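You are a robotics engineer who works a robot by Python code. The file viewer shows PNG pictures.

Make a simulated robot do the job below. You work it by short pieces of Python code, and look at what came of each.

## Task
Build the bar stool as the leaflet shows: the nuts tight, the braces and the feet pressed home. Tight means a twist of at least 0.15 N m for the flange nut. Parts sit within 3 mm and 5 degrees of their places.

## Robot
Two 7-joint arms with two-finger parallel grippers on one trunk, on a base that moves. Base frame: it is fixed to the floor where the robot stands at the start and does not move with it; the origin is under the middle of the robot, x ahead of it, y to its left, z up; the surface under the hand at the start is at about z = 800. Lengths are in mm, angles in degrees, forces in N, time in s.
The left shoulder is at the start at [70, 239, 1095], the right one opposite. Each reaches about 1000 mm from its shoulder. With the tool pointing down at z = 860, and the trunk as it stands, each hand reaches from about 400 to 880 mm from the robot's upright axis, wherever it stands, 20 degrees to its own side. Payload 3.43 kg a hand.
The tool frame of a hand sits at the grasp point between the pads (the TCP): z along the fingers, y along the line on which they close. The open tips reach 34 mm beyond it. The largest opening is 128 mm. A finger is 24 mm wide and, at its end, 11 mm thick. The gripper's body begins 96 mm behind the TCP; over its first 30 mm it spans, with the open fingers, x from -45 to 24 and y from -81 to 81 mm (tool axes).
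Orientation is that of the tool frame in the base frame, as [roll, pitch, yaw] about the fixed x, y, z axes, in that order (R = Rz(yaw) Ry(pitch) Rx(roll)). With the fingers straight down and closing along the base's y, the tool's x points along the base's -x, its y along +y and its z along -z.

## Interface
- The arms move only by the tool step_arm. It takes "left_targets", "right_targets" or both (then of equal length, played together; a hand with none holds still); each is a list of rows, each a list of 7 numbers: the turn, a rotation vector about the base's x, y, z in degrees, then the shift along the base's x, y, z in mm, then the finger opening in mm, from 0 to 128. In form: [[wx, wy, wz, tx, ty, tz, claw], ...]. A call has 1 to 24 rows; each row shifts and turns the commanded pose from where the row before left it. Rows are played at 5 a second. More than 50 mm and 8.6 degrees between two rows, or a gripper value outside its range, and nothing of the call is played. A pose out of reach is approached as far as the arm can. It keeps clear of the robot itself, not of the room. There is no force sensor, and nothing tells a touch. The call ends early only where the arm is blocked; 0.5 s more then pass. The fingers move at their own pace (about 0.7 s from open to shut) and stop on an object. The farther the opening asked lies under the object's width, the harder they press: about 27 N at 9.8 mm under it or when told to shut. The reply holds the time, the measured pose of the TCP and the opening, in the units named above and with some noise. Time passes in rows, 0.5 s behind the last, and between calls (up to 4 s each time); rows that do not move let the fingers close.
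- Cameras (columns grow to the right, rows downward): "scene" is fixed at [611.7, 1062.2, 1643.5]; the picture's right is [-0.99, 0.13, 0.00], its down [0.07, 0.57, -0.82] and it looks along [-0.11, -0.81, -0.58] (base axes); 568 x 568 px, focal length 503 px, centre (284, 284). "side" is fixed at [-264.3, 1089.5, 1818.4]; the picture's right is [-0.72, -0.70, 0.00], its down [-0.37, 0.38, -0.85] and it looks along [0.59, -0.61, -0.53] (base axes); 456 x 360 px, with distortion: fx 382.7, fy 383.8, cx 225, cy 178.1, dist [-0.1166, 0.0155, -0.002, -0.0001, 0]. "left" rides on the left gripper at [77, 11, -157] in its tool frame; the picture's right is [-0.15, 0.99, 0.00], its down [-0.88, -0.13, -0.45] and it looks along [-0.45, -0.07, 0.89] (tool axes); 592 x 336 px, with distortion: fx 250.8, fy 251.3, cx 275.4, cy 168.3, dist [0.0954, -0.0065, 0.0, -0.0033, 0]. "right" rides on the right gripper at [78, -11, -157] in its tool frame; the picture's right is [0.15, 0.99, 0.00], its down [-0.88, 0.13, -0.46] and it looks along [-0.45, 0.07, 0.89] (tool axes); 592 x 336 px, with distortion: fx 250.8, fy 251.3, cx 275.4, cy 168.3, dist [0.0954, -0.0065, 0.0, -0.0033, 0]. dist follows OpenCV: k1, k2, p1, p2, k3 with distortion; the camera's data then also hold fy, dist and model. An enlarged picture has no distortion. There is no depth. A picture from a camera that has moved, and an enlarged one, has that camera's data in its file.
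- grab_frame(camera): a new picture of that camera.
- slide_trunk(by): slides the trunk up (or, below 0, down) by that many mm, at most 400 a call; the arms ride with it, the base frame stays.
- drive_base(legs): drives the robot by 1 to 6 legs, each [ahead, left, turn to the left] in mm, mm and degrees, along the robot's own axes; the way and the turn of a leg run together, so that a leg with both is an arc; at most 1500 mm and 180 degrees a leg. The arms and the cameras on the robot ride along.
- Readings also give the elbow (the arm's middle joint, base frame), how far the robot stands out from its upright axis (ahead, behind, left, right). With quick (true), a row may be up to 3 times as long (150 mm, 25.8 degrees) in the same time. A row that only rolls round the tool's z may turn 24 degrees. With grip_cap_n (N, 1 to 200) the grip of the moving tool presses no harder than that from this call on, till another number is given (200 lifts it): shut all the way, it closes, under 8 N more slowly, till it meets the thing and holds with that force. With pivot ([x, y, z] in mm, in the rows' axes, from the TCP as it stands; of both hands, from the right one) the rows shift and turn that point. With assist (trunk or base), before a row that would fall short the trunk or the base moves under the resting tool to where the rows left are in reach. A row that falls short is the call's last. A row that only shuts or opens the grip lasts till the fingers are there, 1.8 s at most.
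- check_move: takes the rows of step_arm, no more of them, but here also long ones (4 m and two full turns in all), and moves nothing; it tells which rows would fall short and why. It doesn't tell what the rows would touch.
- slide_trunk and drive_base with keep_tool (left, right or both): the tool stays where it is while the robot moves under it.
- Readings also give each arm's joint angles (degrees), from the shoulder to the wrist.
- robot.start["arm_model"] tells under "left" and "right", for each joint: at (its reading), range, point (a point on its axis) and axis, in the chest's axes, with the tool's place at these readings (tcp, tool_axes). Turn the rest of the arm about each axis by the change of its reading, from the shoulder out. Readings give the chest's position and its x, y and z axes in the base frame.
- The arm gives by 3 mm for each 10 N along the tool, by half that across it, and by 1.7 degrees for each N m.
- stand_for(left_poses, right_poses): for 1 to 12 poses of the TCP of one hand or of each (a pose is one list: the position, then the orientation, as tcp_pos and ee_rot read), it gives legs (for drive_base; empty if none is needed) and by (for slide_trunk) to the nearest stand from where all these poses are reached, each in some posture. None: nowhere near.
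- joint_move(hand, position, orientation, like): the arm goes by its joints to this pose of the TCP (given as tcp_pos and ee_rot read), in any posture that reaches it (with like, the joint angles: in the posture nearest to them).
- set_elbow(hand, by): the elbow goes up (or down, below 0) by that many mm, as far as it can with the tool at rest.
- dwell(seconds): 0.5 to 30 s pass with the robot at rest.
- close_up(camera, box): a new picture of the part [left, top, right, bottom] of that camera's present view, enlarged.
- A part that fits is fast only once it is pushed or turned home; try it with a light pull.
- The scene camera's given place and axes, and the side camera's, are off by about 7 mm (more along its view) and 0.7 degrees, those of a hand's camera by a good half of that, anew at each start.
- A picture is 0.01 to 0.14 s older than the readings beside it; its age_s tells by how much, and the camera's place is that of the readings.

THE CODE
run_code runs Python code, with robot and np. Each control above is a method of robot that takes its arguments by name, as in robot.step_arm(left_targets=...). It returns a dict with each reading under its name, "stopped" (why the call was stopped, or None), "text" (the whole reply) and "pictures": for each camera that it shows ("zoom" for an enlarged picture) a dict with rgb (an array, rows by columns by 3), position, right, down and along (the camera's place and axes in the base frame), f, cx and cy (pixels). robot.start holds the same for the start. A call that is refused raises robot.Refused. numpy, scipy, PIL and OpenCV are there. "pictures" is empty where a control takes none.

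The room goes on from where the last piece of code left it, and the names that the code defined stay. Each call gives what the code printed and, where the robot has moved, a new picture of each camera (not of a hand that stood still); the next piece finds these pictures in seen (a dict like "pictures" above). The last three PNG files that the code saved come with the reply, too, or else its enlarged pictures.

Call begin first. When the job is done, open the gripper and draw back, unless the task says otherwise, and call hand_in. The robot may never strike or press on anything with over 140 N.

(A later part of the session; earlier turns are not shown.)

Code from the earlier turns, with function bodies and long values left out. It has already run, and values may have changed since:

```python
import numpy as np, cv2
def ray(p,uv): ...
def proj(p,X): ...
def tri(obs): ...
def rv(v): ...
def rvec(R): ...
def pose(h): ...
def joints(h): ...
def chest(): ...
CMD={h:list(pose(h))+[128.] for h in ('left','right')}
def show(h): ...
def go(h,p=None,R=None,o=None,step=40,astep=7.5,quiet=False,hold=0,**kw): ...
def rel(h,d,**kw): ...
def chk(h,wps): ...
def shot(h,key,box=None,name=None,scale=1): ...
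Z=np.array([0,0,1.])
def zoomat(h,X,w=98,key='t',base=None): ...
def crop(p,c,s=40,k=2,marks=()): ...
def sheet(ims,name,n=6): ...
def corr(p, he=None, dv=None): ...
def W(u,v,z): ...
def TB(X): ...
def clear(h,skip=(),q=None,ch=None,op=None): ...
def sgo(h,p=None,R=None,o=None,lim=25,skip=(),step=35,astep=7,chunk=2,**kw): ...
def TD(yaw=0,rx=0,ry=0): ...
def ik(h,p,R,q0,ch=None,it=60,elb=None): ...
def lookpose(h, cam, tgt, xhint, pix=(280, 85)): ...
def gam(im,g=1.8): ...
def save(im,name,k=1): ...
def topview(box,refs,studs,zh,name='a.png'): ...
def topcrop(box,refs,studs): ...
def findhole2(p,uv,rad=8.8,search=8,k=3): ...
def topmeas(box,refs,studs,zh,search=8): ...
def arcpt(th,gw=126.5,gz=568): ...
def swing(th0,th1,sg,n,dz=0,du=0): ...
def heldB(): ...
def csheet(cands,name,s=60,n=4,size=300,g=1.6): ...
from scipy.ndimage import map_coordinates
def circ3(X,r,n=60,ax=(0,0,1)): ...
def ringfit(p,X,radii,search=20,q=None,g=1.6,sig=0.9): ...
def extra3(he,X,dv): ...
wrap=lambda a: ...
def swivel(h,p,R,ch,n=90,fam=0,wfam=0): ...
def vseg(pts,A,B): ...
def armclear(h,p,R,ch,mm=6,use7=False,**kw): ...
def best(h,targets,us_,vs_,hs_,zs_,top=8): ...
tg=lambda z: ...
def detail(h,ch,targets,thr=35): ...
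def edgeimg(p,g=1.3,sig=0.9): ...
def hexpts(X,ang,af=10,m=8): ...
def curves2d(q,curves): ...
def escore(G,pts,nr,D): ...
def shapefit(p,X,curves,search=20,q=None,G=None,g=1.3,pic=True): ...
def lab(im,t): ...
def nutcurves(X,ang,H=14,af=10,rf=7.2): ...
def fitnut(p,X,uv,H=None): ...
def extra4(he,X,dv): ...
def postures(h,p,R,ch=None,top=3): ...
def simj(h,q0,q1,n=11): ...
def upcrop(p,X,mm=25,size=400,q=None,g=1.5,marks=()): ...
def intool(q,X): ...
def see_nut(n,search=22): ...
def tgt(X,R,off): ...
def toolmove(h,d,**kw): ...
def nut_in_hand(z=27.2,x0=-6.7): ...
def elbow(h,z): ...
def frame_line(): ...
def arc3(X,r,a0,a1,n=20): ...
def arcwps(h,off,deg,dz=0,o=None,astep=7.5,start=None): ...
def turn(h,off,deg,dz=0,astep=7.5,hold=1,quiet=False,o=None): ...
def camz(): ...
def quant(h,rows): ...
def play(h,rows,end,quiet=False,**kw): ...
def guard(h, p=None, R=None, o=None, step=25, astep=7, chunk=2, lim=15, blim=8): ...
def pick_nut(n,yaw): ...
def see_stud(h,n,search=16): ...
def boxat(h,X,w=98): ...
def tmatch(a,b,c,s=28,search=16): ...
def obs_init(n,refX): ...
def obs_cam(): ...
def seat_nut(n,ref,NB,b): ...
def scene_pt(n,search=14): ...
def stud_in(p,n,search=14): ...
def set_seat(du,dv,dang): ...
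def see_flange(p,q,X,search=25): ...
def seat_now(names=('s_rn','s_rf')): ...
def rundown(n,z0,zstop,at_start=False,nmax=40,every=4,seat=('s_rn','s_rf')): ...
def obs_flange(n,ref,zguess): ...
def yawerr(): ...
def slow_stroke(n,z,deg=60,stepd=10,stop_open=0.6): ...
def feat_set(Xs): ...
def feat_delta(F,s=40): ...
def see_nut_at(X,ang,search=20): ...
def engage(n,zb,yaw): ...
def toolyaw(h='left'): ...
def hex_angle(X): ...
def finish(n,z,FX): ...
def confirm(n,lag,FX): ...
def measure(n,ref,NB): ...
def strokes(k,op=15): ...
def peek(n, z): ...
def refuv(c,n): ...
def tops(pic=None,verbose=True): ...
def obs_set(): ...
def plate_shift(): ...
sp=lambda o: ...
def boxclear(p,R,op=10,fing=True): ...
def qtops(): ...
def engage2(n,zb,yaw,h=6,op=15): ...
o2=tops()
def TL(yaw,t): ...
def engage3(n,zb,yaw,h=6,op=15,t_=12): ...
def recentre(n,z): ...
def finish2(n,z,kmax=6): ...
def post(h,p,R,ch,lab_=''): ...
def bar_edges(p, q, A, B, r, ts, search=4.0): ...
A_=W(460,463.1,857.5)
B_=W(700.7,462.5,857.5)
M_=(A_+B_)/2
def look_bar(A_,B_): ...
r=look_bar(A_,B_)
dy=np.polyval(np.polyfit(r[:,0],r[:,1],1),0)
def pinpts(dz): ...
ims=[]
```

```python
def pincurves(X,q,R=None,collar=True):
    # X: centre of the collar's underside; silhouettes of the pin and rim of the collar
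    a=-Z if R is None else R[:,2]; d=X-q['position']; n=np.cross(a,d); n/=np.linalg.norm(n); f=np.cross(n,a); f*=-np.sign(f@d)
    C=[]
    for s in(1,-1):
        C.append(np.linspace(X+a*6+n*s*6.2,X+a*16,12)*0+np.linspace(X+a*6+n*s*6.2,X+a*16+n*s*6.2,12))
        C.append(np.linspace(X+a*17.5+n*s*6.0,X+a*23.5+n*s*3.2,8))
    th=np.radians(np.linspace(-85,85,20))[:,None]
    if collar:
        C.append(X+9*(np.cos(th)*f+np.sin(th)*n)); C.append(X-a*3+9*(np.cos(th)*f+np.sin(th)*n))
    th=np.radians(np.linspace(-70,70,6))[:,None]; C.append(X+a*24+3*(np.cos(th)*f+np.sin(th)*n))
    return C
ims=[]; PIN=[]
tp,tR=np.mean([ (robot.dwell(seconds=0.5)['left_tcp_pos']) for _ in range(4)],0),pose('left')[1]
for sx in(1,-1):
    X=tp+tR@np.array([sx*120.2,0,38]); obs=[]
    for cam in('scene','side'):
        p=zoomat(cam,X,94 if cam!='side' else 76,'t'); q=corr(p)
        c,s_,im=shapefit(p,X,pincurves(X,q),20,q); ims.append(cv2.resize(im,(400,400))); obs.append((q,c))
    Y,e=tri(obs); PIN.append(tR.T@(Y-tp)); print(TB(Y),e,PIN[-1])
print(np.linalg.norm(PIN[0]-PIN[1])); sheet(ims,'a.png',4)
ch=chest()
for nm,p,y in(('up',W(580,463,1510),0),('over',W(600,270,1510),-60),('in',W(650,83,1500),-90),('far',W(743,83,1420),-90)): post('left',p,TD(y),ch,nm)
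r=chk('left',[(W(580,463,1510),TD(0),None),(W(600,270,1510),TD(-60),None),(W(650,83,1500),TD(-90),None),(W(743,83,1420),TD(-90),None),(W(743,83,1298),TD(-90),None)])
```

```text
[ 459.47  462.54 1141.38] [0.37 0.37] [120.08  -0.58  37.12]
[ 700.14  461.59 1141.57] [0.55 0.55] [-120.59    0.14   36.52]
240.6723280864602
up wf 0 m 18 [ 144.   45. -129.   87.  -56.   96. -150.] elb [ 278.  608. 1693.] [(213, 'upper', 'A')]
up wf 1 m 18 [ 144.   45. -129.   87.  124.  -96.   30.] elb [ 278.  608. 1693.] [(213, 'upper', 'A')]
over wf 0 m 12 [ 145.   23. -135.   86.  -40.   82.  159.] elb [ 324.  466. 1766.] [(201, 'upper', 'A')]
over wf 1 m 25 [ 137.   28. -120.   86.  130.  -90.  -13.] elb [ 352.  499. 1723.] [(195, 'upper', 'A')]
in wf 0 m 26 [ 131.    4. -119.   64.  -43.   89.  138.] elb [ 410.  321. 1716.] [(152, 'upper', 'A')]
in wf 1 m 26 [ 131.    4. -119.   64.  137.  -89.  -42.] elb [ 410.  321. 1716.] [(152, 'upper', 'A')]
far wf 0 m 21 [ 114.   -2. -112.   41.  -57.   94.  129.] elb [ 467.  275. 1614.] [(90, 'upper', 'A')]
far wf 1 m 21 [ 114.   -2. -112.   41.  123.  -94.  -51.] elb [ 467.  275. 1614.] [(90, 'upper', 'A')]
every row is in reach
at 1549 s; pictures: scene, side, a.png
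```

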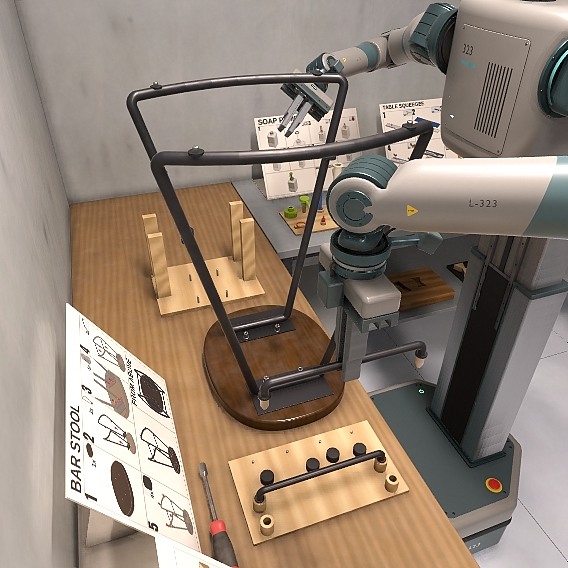

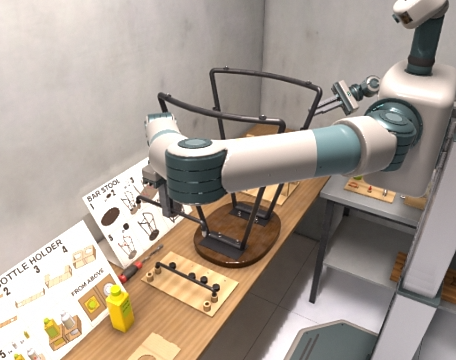

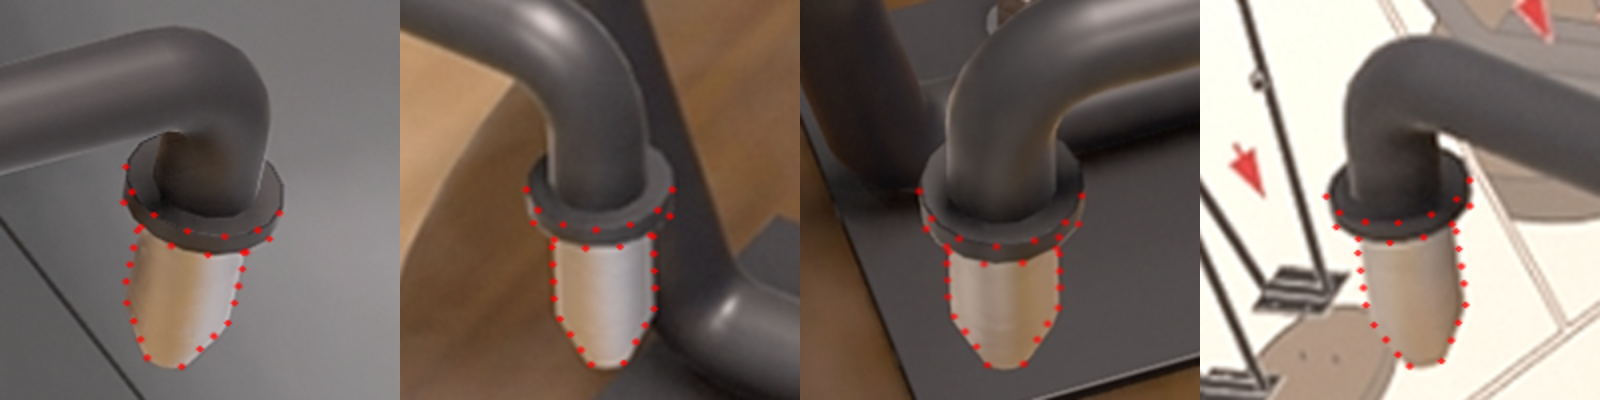

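```python
guard('left',W(580,463,1510),TD(0),step=35)
guard('left',W(600,270,1510),TD(-60),step=30,astep=6)
guard('left',W(660,83,1500),TD(-90),step=30,astep=6)
guard('left',W(743,83,1420),TD(-90),step=25)
```

```text
at [ 579.39  461.71 1511.6 ] err [-0.61 -1.29  1.6 ] hand (86.5, 'rail') arm (117, 'wrist', 'A') q [ 129.   50. -104.   87.  114. -108.   37.] elb [ 305.  628. 1634.]
at [ 600.21  269.42 1508.9 ] err [ 0.21 -0.58 -1.1 ] hand (69.0, 'fing') arm (177, 'upper', 'A') q [ 122.   32.  -94.   87.  117. -104.   -4.] elb [ 395.  519. 1651.]
at [ 659.95   82.85 1498.7 ] err [-0.05 -0.15 -1.3 ] hand (68.8, 'fing') arm (118, 'upper', 'A') q [ 117.    7.  -91.   62.  113. -104.  -33.] elb [ 457.  338. 1643.]
at [ 743.34   83.8  1417.4 ] err [ 0.34  0.8  -2.6 ] hand (132.2, 'fing') arm (75, 'upper', 'A') q [ 109.    0.  -95.   44.  107. -100.  -46.] elb [ 480.  286. 1589.]
at 1567 s; pictures: scene, left, side
```

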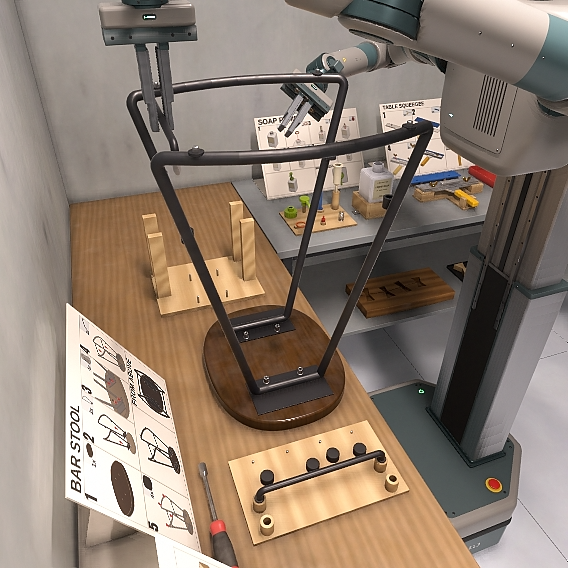

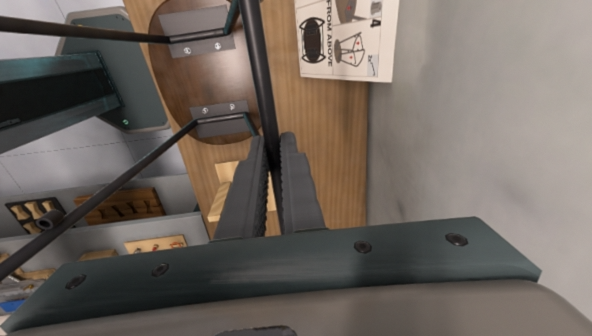

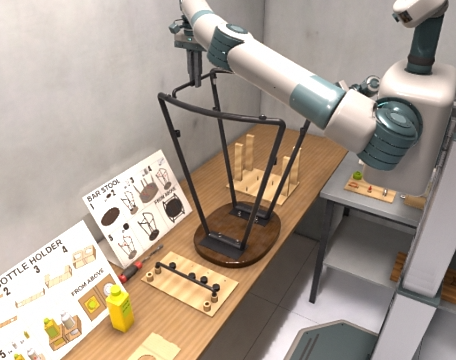

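```python
elbow('left',1630)
SK=qtops() if False else dict(o2)
S_now={'k_rf':W(744.1,-36.8,1263.3),'k_lf':W(741.8,203.3,1263.3),'k_rn':W(385.2,-38.7,1263.2),'k_ln':W(382.6,201.8,1262.9)}
def bracepose(kl,kr,h):
    d=TB(S_now[kl]-S_now[kr]); yaw=np.degrees(np.arctan2(d[1],d[0]))-180
    e=PIN[0]-PIN[1]; R=TD(yaw)@rv(np.array([0,0,-np.degrees(e[1]/e[0])]))@rv(np.array([0,np.degrees(e[2]/e[0]),0]))
    return (S_now[kl]+S_now[kr])/2+Z*h-R@((PIN[0]+PIN[1])/2),R
p,R=bracepose('k_lf','k_rf',32); print(TB(p),[TB(p+R@x) for x in PIN])
guard('left',p+Z*30,R,step=15); 
guard('left',p,R,step=10)
pr,Rr=lookpose('right',W(285,-240,1350),W(743,70,1270),CMD['right'][1][:,0]+Z*0.5,pix=(280,80))
qq=ik('right',pr,Rr,joints('right')); print(TB(pr),qq,clear('right',q=qq),np.linalg.norm(rvec(Rr@CMD['right'][1].T)))
```

```text
elbow None [ 461.36  271.48 1628.52] [(96, 'upper', 'A'), (160, 'fore', 'A')]
[ 743.17   83.42 1332.12] [array([ 741.8 ,  203.58, 1295.3 ]), array([ 744.1 ,  -37.08, 1295.3 ])]
at [ 741.91   82.48 1360.1 ] err [-1.26 -0.94 -2.02] hand (112.4, 'cam') arm (87, 'upper', 'A') q [ 114.   -0. -120.   50.  128.  -85.  -48.] elb [ 471.  287. 1609.]
at [ 743.35   83.38 1330.6 ] err [ 0.18 -0.03 -1.52] hand (86.2, 'cam') arm (83, 'upper', 'A') q [ 113.    0. -122.   52.  127.  -81.  -47.] elb [ 475.  290. 1599.]
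[ 433.9  -178.32 1280.15] None [(139, 'f2', 'B'), (150, 'f1', 'B')] 21.516364507481946
at 1572 s; pictures: scene, left, side
```

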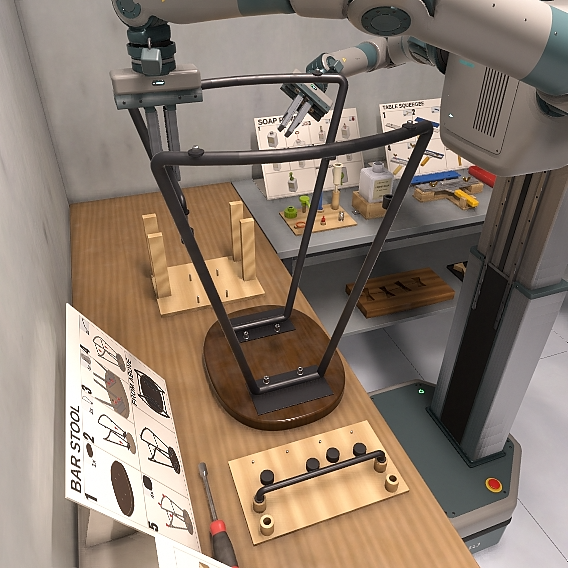

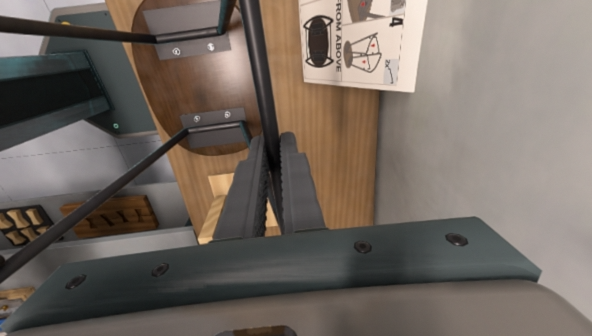

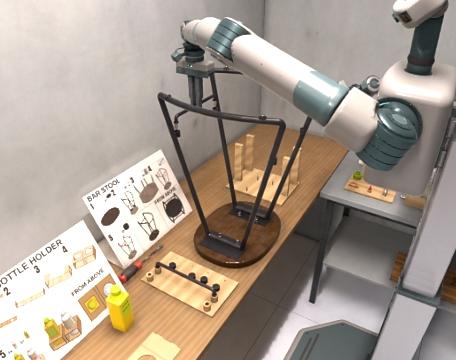

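```python
p0,R0,_=CMD['right']; wc=p0-R0[:,2]*236
R1=rv(R0[:,1]*10)@R0; p1=wc+R1[:,2]*236+Z*15; qq=ik('right',p1,R1,joints('right')); print(TB(p1),qq,clear('right',q=qq))
if qq is not None: sgo('right',p1,R1,lim=10)
def sockcurves(X,q):
    d=X-q['position']; n=np.cross(Z,d); n/=np.linalg.norm(n)
    return [circ3(X,10.4,40),circ3(X,6.7,30)]+[np.linspace(X+s*n*10.4-Z*1,X+s*n*10.4-Z*19,10) for s in(1,-1)]
def align(pairs,cams,h=32,pic='a.png',w={'right':98,'left':98,'scene':94,'side':76}):
    tp,tR=CMD['left'][:2]; ims=[]; obs=[]
    for cam,i in cams:
        S=S_now[pairs[i]]; X=tp+tR@PIN[i]
        p=zoomat(cam,(S+X)/2,w[cam],'t'); q=corr(p); G=edgeimg(p,1.5)
        cs,s1,_=shapefit(p,S,sockcurves(S,q),14,q,G,pic=False); dsh=cs-proj(q,S)[0]; q['cx']+=dsh[0]; q['cy']+=dsh[1]
        cp,s2,_=shapefit(p,X,pincurves(X,q),14,q,G,pic=False); dp=cp-proj(q,X)[0]
        o,r_=ray(q,cp); n=np.cross(r_,Z); n/=np.linalg.norm(n); hz=r_*[1,1,0]; Y=o+r_*((S-o)@hz)/(r_@hz)
        obs.append((i,n,(Y-S)@n,(Y-S)[2])); print(cam,pairs[i],'across',np.round(TB(n)[:2],2),'pin off %.2f'%((Y-S)@n),'collar height %.1f'%((Y-S)[2]),'cam shift',np.round(dsh,1),np.round([s1,s2],1))
        mk=[(e,0.01,(255,0,0)) for e in curves2d(q,sockcurves(S,q))[0][::3]]+[(e+dp,0.01,(0,255,0)) for e in curves2d(q,pincurves(X,q))[0][::3]]
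        c=proj(q,(S+X)/2)[0]; ext=max(30,np.linalg.norm(proj(q,S+Z*42)[0]-proj(q,S)[0]),np.linalg.norm(proj(q,S+n*34)[0]-proj(q,S)[0]))
        ims.append(lab(cv2.resize(crop(dict(rgb=gam(p['rgb'],1.5)),c,ext,200/ext,mk),(400,400)),cam+' '+pairs[i]))
    sheet(ims,pic,min(4,len(ims))); return obs
ob=align(('k_lf','k_rf'),[('right',0),('right',1),('side',0),('side',1)])
```

```text
[ 386.86 -216.86 1305.25] None [(139, 'f2', 'B'), (150, 'f1', 'B')]
right k_lf across [ 0.74 -0.68] pin off -7.31 collar height 30.6 cam shift [-14.2  13.6] [0.4 0. ]
right k_rf across [ 0.48 -0.88] pin off 1.05 collar height 30.1 cam shift [ 0.2 -2.8] [6.  5.4]
side k_lf across [-0.77 -0.64] pin off -0.61 collar height 30.5 cam shift [ 0.6 -0.2] [4.9 5.3]
side k_rf across [-0.84 -0.55] pin off -0.52 collar height 30.2 cam shift [ 1.2 -0.6] [4.2 4.6]
at 1572 s; pictures: a.png
```

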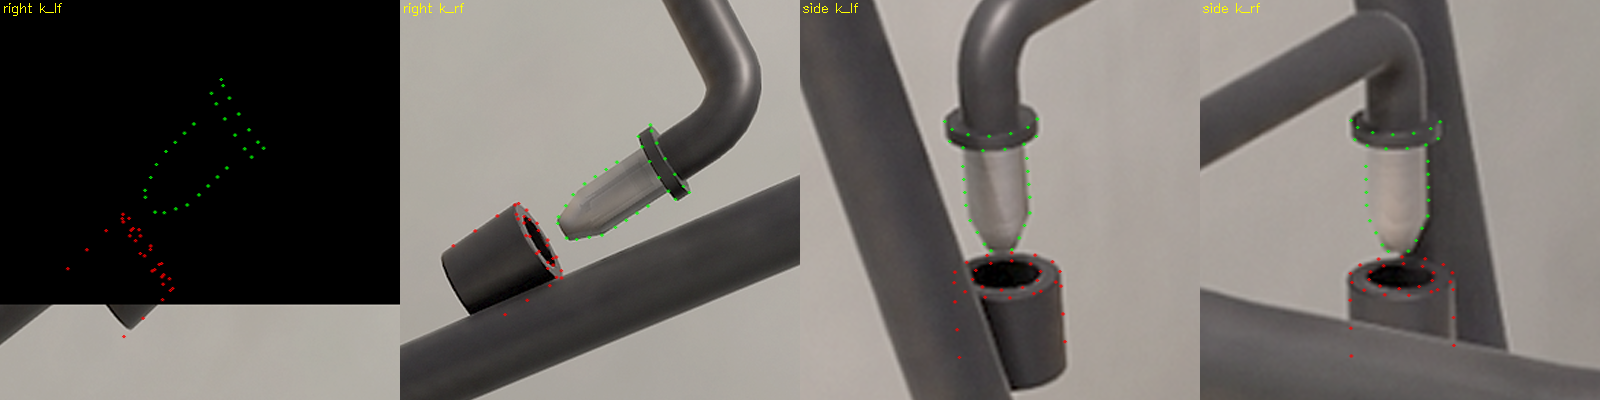

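```python
rel('left',W(-1.0,0.4,-3),step=2,hold=2,quiet=True)
CAMS=[('right',1),('side',0),('side',1)]
def solve(obs):
    A=np.array([o[1][:2] for o in obs]); b=np.array([o[2] for o in obs]); x=np.linalg.lstsq(A,b,rcond=None)[0]; print('offset',TB(np.r_[x,0]),'res',np.round(A@x-b,2)); return np.r_[x,0]
ob=align(('k_lf','k_rf'),CAMS); d=solve(ob)
if np.linalg.norm(d)<1.5:
    rel('left',-d*0.8-Z*7,step=2,hold=2,quiet=True)
    ob=align(('k_lf','k_rf'),CAMS,pic='b.png'); d=solve(ob)
show('left')
```

```text
right k_rf across [ 0.48 -0.87] pin off -0.13 collar height 26.9 cam shift [ 0. -3.] [6.  5.6]
side k_lf across [-0.77 -0.64] pin off -0.14 collar height 26.4 cam shift [ 0.6 -0.2] [4.6 5.4]
side k_rf across [-0.84 -0.55] pin off -0.04 collar height 26.4 cam shift [ 1.2 -0.6] [4.2 4.7]
offset [-0.    0.15  0.  ] res [-0.    0.04 -0.04]
right k_rf across [ 0.48 -0.87] pin off -0.34 collar height 20.0 cam shift [ 0.6 -2.6] [4.9 4.6]
side k_lf across [-0.77 -0.64] pin off -0.14 collar height 20.0 cam shift [0.4 0. ] [3.6 4.9]
side k_rf across [-0.84 -0.55] pin off 0.04 collar height 20.5 cam shift [1.2 0.6] [3.2 4.4]
offset [-0.16  0.3   0.  ] res [-0.01  0.07 -0.07]
left pos [ 705.3  247.4 1321.1] err [ 0.11  1.36 -1.02] roterr [-0.14 -0.03 -0.08] open 11.2 q [ 112.1    0.7 -121.7   53.6  126.7  -80.3  -46.3] elb [ 397.1  395.8 1595.3] chestz 1449.2
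at 1574 s; pictures: scene, left, side, a.png, b.png
```

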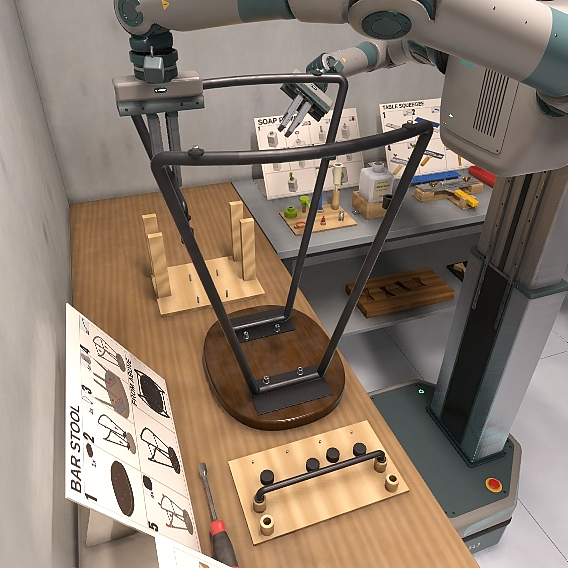

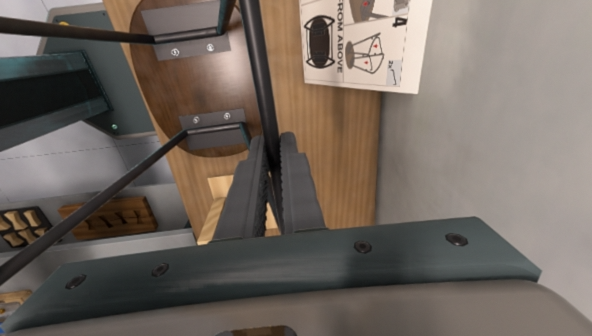

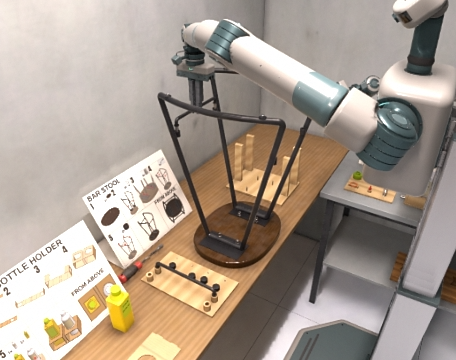

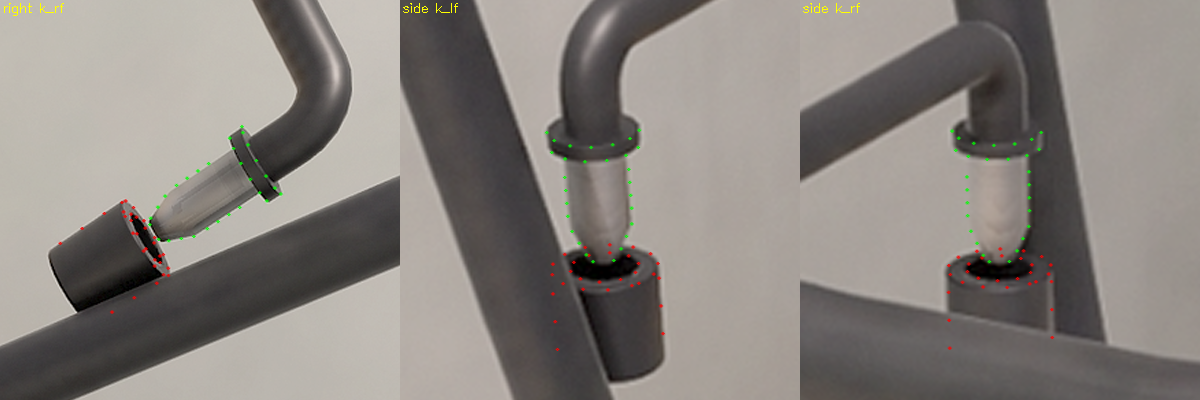

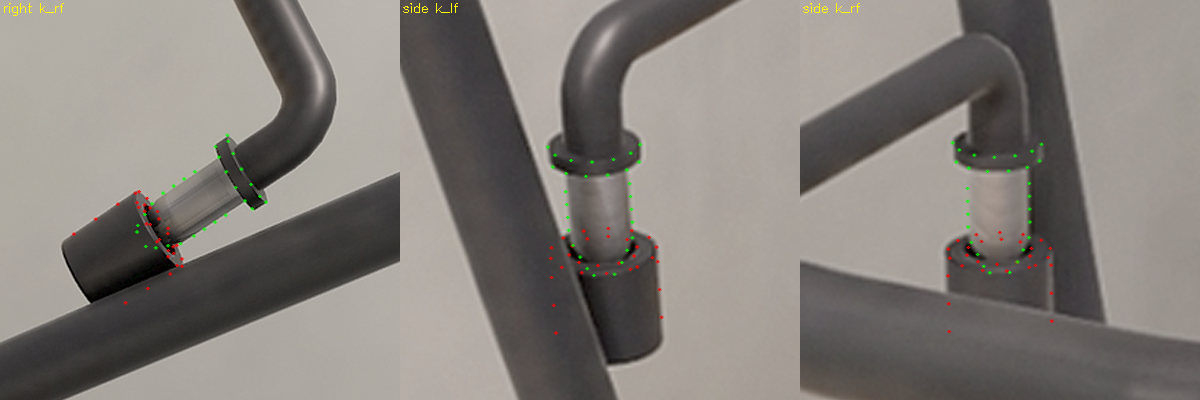

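```python
def collarcurves(X,q,h):
    a=-Z; d=X-q['position']; n=np.cross(a,d); n/=np.linalg.norm(n); f=np.cross(n,a); f*=-np.sign(f@d); C=[]
    th=np.radians(np.linspace(-88,88,20))[:,None]
    C.append(X+9*(np.cos(th)*f+np.sin(th)*n)); C.append(X-a*3+9*(np.cos(th)*f+np.sin(th)*n))
    for s in(1,-1):
        C.append(np.linspace(X-a*7+n*s*6,X-a*13+n*s*6,6)); C.append(np.linspace(X-a*.3+n*s*9,X-a*2.7+n*s*9,3))
        if h>9: C.append(np.linspace(X+a*5+n*s*6.2,X+a*(h-2)+n*s*6.2,6))
    return C
def sockfront(X,q):
    d=X-q['position']; n=np.cross(Z,d); n/=np.linalg.norm(n); f=np.cross(n,Z); f*=-np.sign(f@d); th=np.radians(np.linspace(-100,100,24))[:,None]
    return [X+10.4*(np.cos(th)*f+np.sin(th)*n)]+[np.linspace(X+s*n*10.4-Z*1,X+s*n*10.4-Z*19,10) for s in(1,-1)]+[X-Z*SH+10.4*(np.cos(th*.85)*f+np.sin(th*.85)*n)]
SH=25.
def watch_set(items):
    L=[]
    for cam,X in items:
        b=boxat(cam,X,94 if cam=='scene' else 76); p=shot(cam,'t',b); L.append((cam,X,b,p,proj(corr(p),X)[0]))
    return L
def watch(L):
    out=[]
    for cam,X,b,p,c in L:
        p2=shot(cam,'t',b); sh,sc_=tmatch(p['rgb'],p2['rgb'],c,40 if cam=='scene' else 18,30); out.append(sh*np.linalg.norm(X-p['position'])/p['f'])
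    return np.round(np.array(out).ravel(),2)
def gaps(pairs,cams,hs,pic=None,w={'right':98,'left':98,'scene':94,'side':76}):
    ims=[]; res=[]
    for cam,i in cams:
        S=S_now[pairs[i]]; X=S+Z*hs
        p=zoomat(cam,S+Z*3,w[cam],'t'); q=corr(p); G=edgeimg(p,1.5)
        cs,s1,_=shapefit(p,S,sockfront(S,q),10,q,G,pic=False); dsh=cs-proj(q,S)[0]; q['cx']+=dsh[0]; q['cy']+=dsh[1]
        cp,s2,_=shapefit(p,X,collarcurves(X,q,hs),8,q,G,pic=False); dp=cp-proj(q,X)[0]
        o,r_=ray(q,cp); n=np.cross(r_,Z); n/=np.linalg.norm(n); hz=r_*[1,1,0]; Y=o+r_*((S-o)@hz)/(r_@hz); res.append((Y-S)[2])
        mk=[(e,0.01,(255,0,0)) for e in curves2d(q,sockfront(S,q))[0][::4]]+[(e+dp,0.01,(0,255,0)) for e in curves2d(q,collarcurves(X,q,hs))[0][::4]]
        c=proj(q,S+Z*2)[0]; ext=max(30,np.linalg.norm(proj(q,S+Z*32)[0]-proj(q,S)[0]),np.linalg.norm(proj(q,S+n*28)[0]-proj(q,S)[0]))
        ims.append(lab(cv2.resize(crop(dict(rgb=gam(p['rgb'],1.5)),c,ext,200/ext,mk),(300,300)),'%s %s %.1f'%(cam,pairs[i],res[-1])))
    if pic: sheet(ims,pic,len(ims))
    return np.round(res,1),ims
WL=watch_set([('scene',o2['g_ln']),('scene',o2['g_lf']),('side',o2['g_lf'])])
rel('left',W(0.1,-0.2,0),quiet=True)
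h=20.; IM=[]; Z0=CMD['left'][0][2]-20
for k in range(4):
    rel('left',-Z*4,step=1,hold=1,quiet=True); h-=4
    g,ims=gaps(('k_lf','k_rf'),CAMS,h); IM+=ims; wv=watch(WL); print('cmd',CMD['left'][0][2]-Z0,'gaps',g,'err',TB(pose('left')[0]-CMD['left'][0]),'stool',wv)
    if g.mean()>h+1.5 or np.abs(wv).max()>1.5: break
sheet(IM,'a.png',3)
```

```text
cmd 16.0 gaps [16.1 11.2 11.8] err [ 0.39  0.04 -0.62] stool [-0.    0.   -0.   -0.01  0.   -0.  ]
cmd 12.0 gaps [12.   6.9 10. ] err [-0.87 -0.08 -1.62] stool [-0.    0.   -0.   -0.    0.01 -0.  ]
cmd 8.0 gaps [8.1 3.  6.2] err [-0.13 -0.45 -1.32] stool [-0.    0.   -0.   -0.    0.01 -0.  ]
cmd 4.0 gaps [ 4.2 -0.3 -0.4] err [-0.85  0.02 -1.42] stool [-0.    0.   -0.   -0.01  0.02  0.  ]
at 1579 s; pictures: scene, left, side, a.png
```

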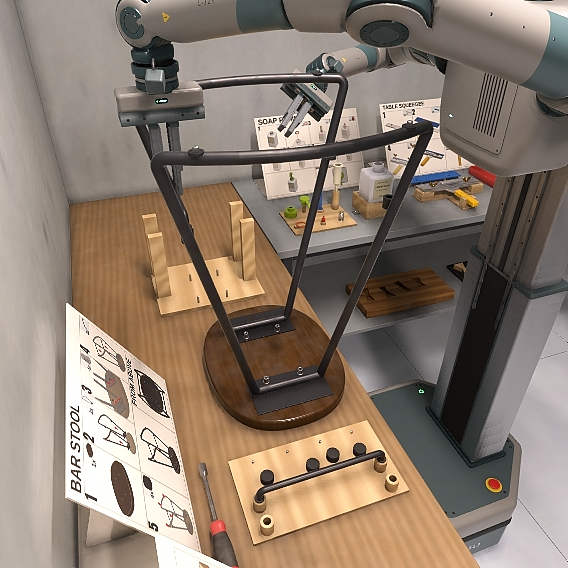

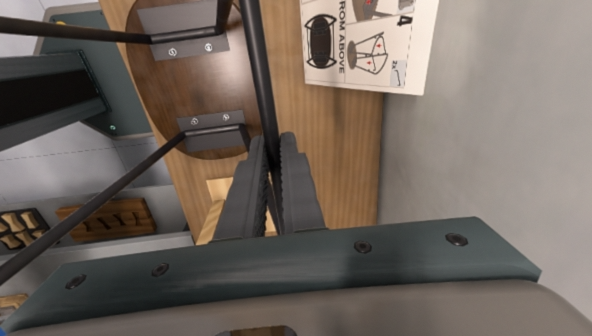

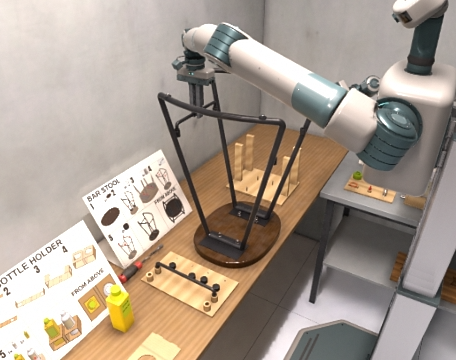

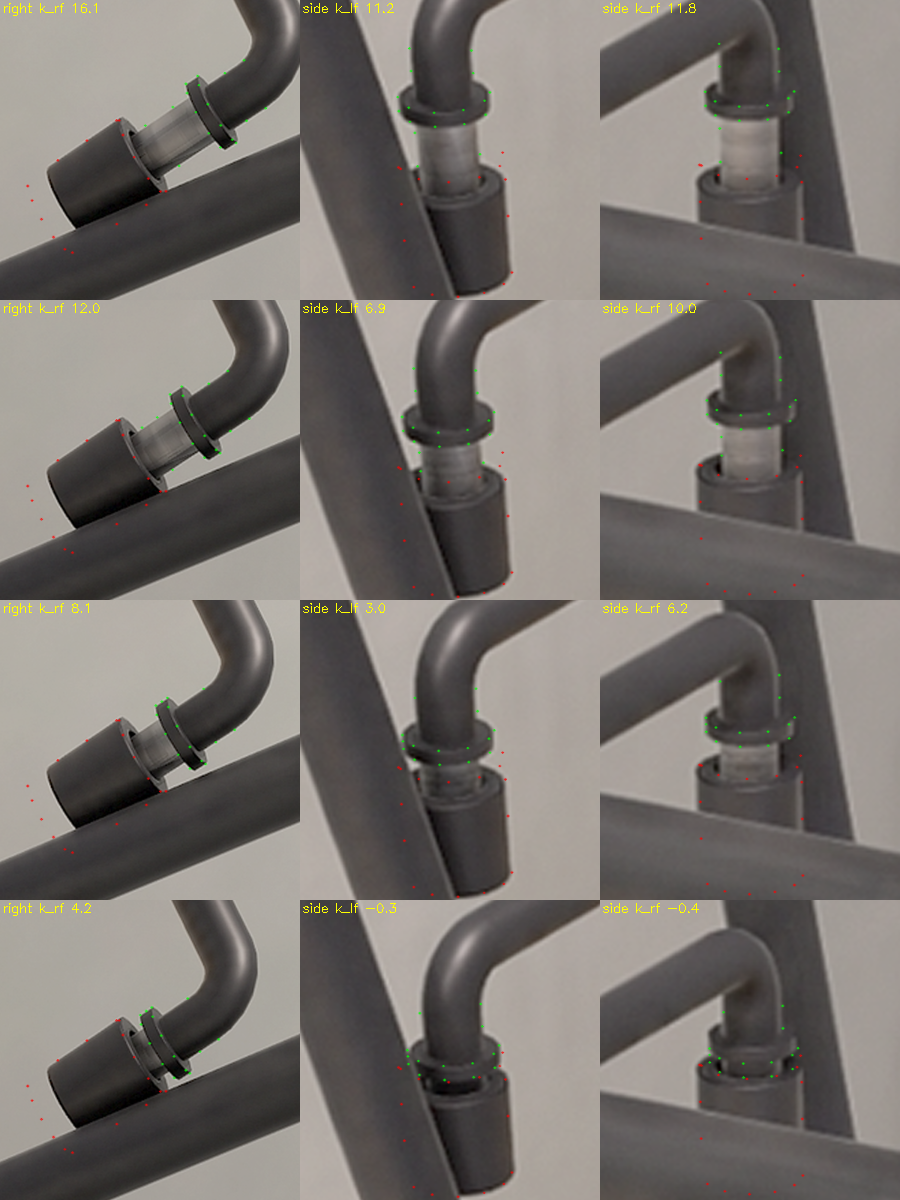

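```python
SH=20.; IM=[]; hs=4.2
for k in range(6):
    rel('left',-Z*1.5,step=0.75,hold=1,quiet=True)
    g,ims=gaps(('k_lf','k_rf'),CAMS,max(hs-1,0.5)); hs=g[0]; IM+=ims; wv=watch(WL); print('cmd',round(CMD['left'][0][2]-Z0,1),'gaps',g,'err',TB(pose('left')[0]-CMD['left'][0]),'stool',wv)
    if np.abs(wv).max()>1.2: break
sheet(IM[-12:],'a.png',3)
```

```text
cmd 2.5 gaps [ 2.8  2.7 -3.1] err [ 0.14  0.3  -1.32] stool [-0.    0.   -0.   -0.01  0.02 -0.  ]
cmd 1.0 gaps [0.7 0.9 1.2] err [-1.54  1.92 -1.12] stool [-0.    0.   -0.   -0.01  0.02 -0.  ]
cmd -0.5 gaps [-0.1  1.5  0.1] err [-1.89  2.2  -0.02] stool [-0.   -0.   -0.01 -0.    0.03  0.01]
cmd -2.0 gaps [-0.2 -0.3 -0.7] err [-1.89  2.2   1.48] stool [-0.01 -0.   -0.03 -0.    0.02  0.  ]
cmd -3.5 gaps [ 0.  -0.3  0.8] err [-1.89  2.2   2.88] stool [-0.02 -0.01 -0.04 -0.01  0.03 -0.  ]
cmd -5.0 gaps [-0.2 -0.3 -0.8] err [-1.89  2.2   4.38] stool [-0.02 -0.01 -0.06 -0.01  0.02 -0.01]
at 1584 s; pictures: scene, left, side, a.png
```

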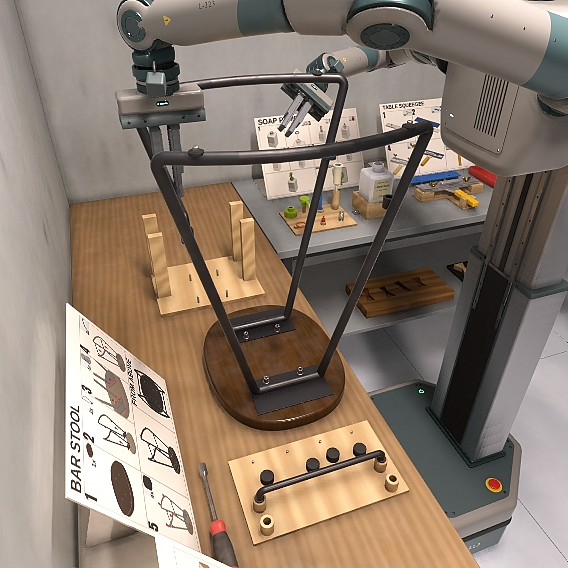

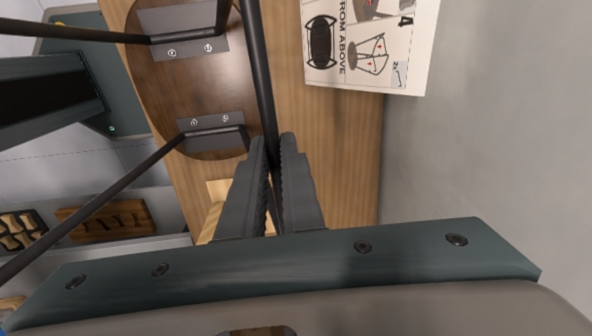

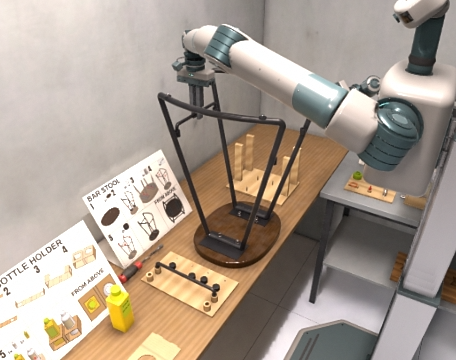

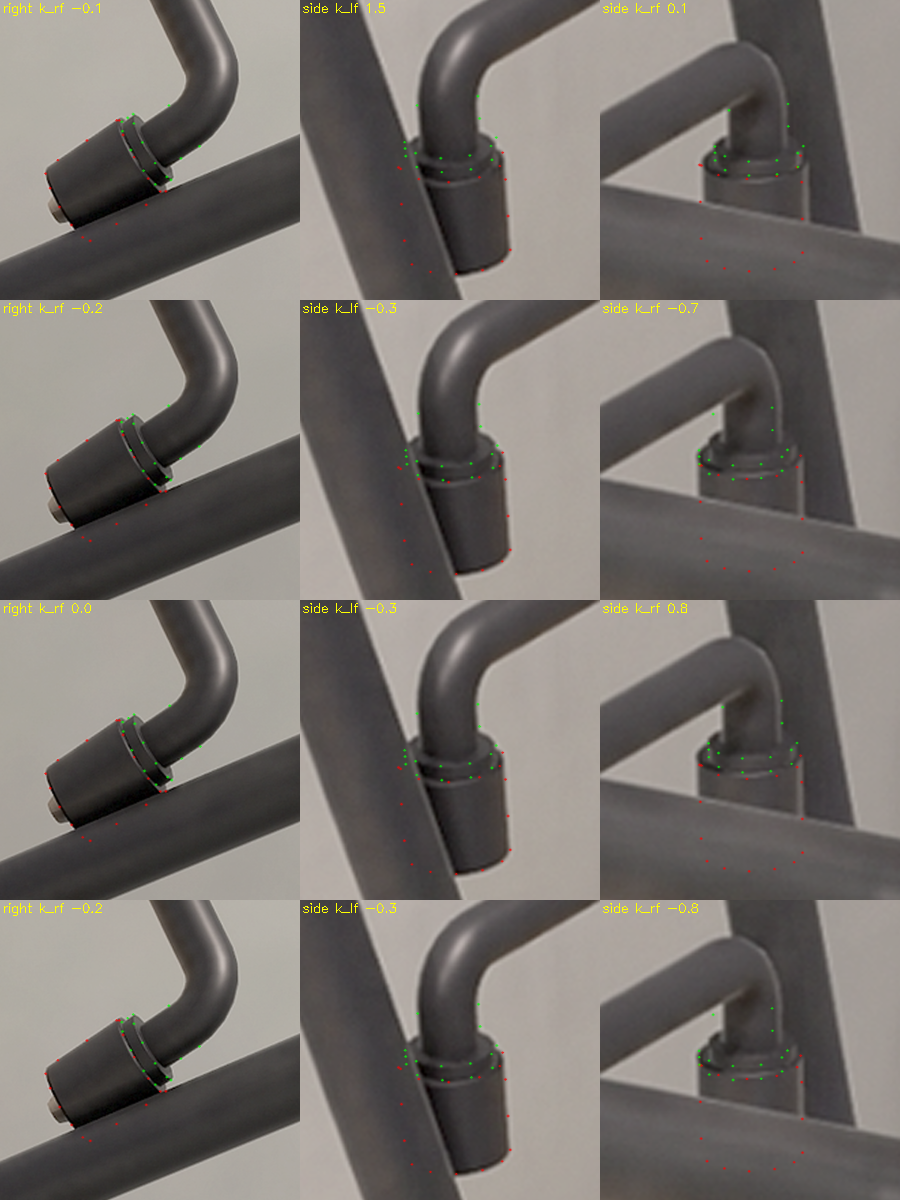

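```python
IM=[]
rel('left',Z*5,step=1.25,hold=1,quiet=True)
for k in range(4):
    rel('left',Z*1.0,step=0.5,hold=1,quiet=True)
    g,ims=gaps(('k_lf','k_rf'),CAMS,0.5); IM+=ims; wv=watch(WL); print('cmd',round(CMD['left'][0][2]-Z0,1),'gaps',g,'err',TB(pose('left')[0]-CMD['left'][0]),'stool',wv)
    if np.abs(wv).max()>0.6 or g[0]>1.5: break
sheet(IM[-12:],'a.png',3)
```

```text
cmd 1.0 gaps [-0.1 -0.3 -0.7] err [-1.89  2.2  -1.52] stool [-0.01 -0.   -0.03  0.   -0.    0.  ]
cmd 2.0 gaps [-0.1 -0.3  0.8] err [-1.79  2.18 -2.52] stool [-0.01 -0.   -0.03  0.   -0.    0.  ]
cmd 3.0 gaps [-0.2 -0.3  0.8] err [-1.87  2.3  -3.52] stool [-0.01  0.   -0.02  0.   -0.01  0.  ]
cmd 4.0 gaps [-0.1 -0.3  0.9] err [-1.77  2.28 -4.52] stool [-0.01  0.   -0.03  0.01 -0.01  0.01]
at 1587 s; pictures: scene, side, a.png
```

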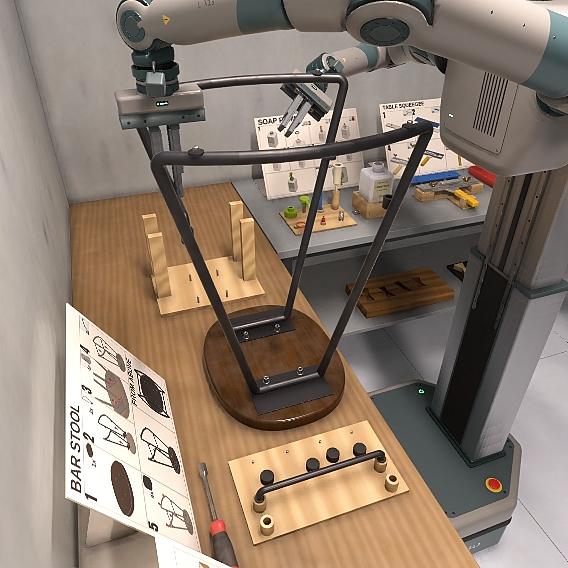

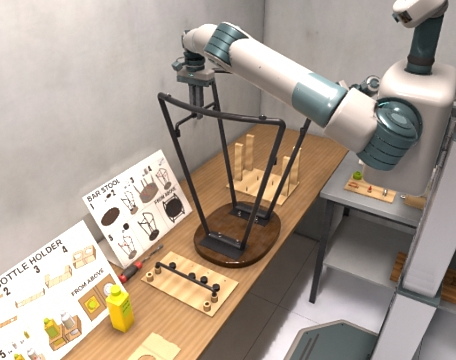

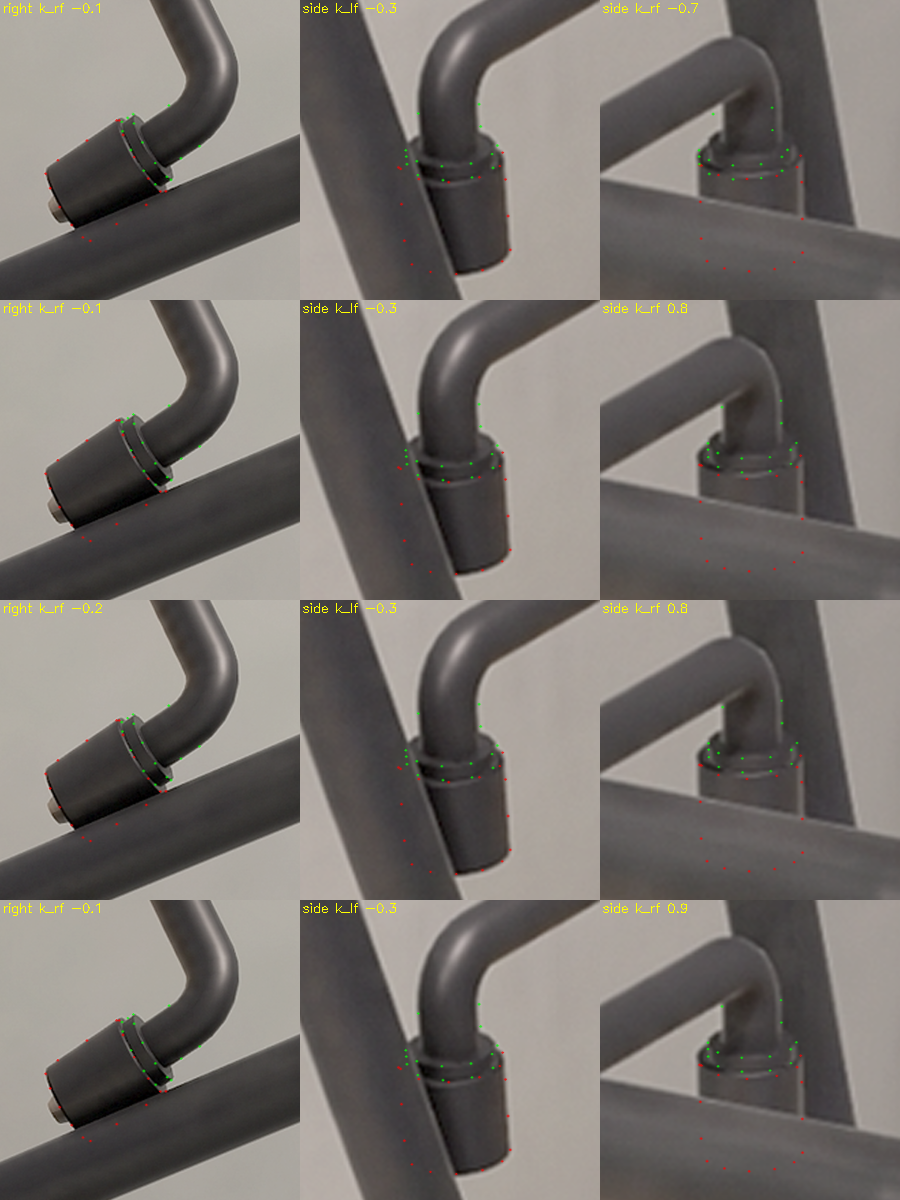

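```python
rel('left',-Z*9,step=1.5,hold=1,quiet=True)
for k in range(4):
    rel('left',-Z*1.25,step=0.7,hold=1,quiet=True)
    wv=watch(WL); print('cmd',round(CMD['left'][0][2]-Z0,1),'err',TB(pose('left')[0]-CMD['left'][0]),'stool',wv)
    if np.abs(wv).max()>0.5: break
rel('left',Z*(Z0-CMD['left'][0][2]),step=1.5,hold=1,quiet=True)
go('left',o=30,hold=2)
g,ims=gaps(('k_lf','k_rf'),CAMS,0.5,pic='a.png'); print(g,watch(WL))
rel('left',Z*60,step=15)
```

```text
cmd -6.2 err [-1.79  2.18  5.63] stool [-0.03 -0.02 -0.09 -0.01 -0.01 -0.01]
cmd -7.5 err [-1.89  2.2   6.88] stool [-0.04 -0.02 -0.1  -0.02  0.   -0.02]
cmd -8.8 err [-1.89  2.2   8.13] stool [-0.04 -0.02 -0.1  -0.02 -0.   -0.02]
cmd -10.0 err [-1.89  2.2   9.38] stool [-0.05 -0.03 -0.12  0.01  0.   -0.03]
left pos [ 705.   246.5 1301. ] err [-0.33  0.63 -1.12] roterr [ 0.05  0.01 -0.08] open 30.0 q [ 110.8    0.7 -122.3   54.3  125.9  -78.6  -45.9] elb [ 399.6  397.1 1586.7] chestz 1451.3
[-0.1 -0.3  0.9] [-0.02 -0.01 -0.04  0.   -0.02  0.  ]
left pos [ 705.1  245.2 1361.6] err [-0.23 -0.67 -0.52] roterr [ 0.05  0.01 -0.08] open 30.0 q [ 114.3   -0.2 -120.5   50.3  127.9  -84.5  -47.9] elb [ 392.6  389.  1611.2] chestz 1450.5
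at 1596 s; pictures: scene, left, side, a.png
```

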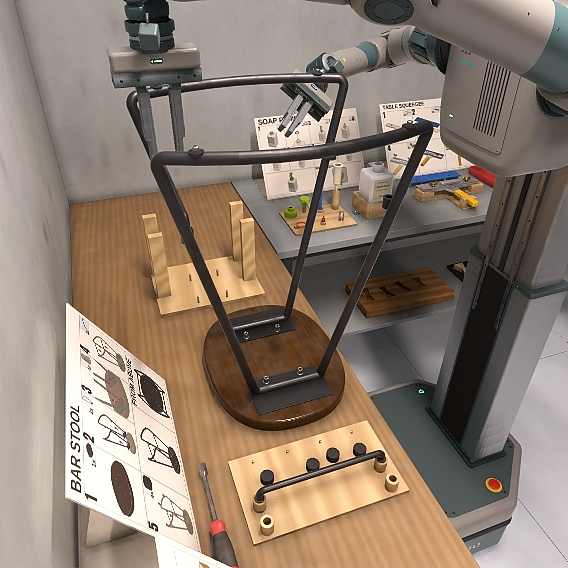

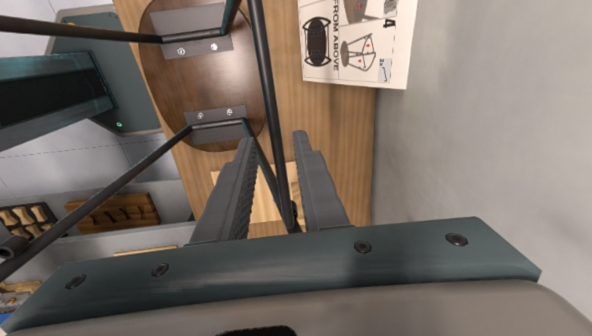

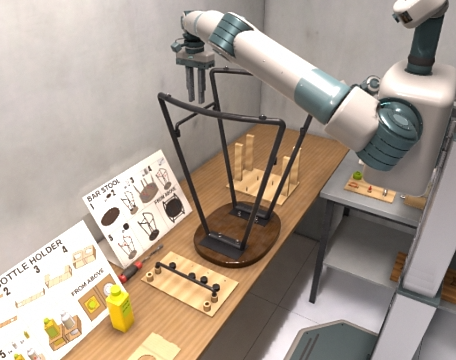

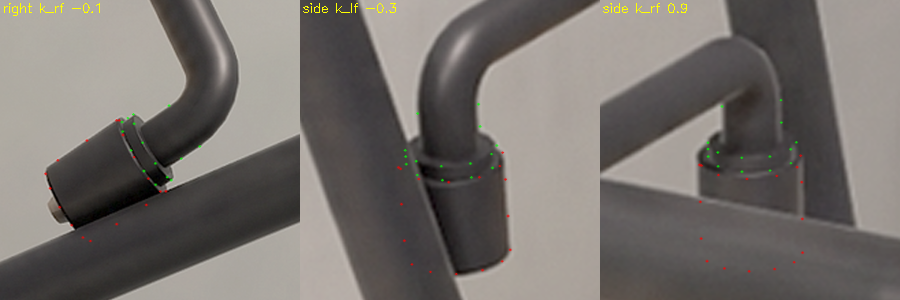

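```python
guard('left',W(735,83,1430),TD(-90),step=25)
guard('left',W(660,83,1500),TD(-90),step=30,astep=6)
guard('left',W(600,270,1510),TD(-60),step=30,astep=6)
guard('left',W(580,463,1510),TD(0),step=30,astep=6)
guard('left',W(580,463,1150),TD(0),step=35)
A_=W(460,420.0,857.5); B_=W(700.6,419.6,857.5); M_=(A_+B_)/2
guard('left',M_+Z*(15+30),TD(-0.1),o=28,step=30); go('left',hold=1,quiet=True)
r=look_bar(A_,B_)
```

```text
at [ 735.2    84.52 1430.9 ] err [0.2  1.52 0.9 ] hand (112.4, 'cam') arm (99, 'upper', 'A') q [ 118.   -1. -118.   45.  129.  -92.  -50.] elb [ 459.  276. 1638.]
at [ 659.05   83.36 1498.9 ] err [-0.95  0.36 -1.1 ] hand (132.6, 'fing') arm (128, 'upper', 'A') q [ 129.    4. -116.   62.  134.  -91.  -42.] elb [ 416.  317. 1708.]
at [ 600.21  269.01 1509.5 ] err [ 0.21 -0.99 -0.5 ] hand (68.5, 'fing') arm (165, 'upper', 'A') q [ 138.   28. -122.   87.  132.  -89.  -14.] elb [ 345.  491. 1733.]
at [ 579.58  465.26 1509.1 ] err [-0.42  2.26 -0.9 ] hand (69.0, 'fing') arm (201, 'upper', 'A') q [ 142.   47. -126.   87.  122.  -98.   31.] elb [ 279.  612. 1688.]
at [ 578.8   462.26 1149.  ] err [-1.2  -0.74 -1.  ] hand (86.5, 'rail') arm (116, 'fore2', 'A') q [ 107.   56. -124.  104.   95.  -68.   44.] elb [ 329.  656. 1511.]
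at [579.29 420.2  900.8 ] err [-1.01  0.4  -1.7 ] hand (135.0, 'house2') arm (119, 'fore2', 'A') q [  77.   43. -121.   87.   80.  -50.   50.] elb [ 390.  591. 1360.]
[[67.22 -0.88 44.02  5.73]
 [60.   -0.89 44.    5.8 ]
 [52.78 -0.88 43.99  5.75]
 [40.75 -0.83 43.96  5.78]
 [33.53 -0.76 43.95  5.78]
 [26.31 -0.78 43.94  5.7 ]]
at 1619 s; pictures: scene, left, side, 3042_zoom.png, 3044_zoom.png
```

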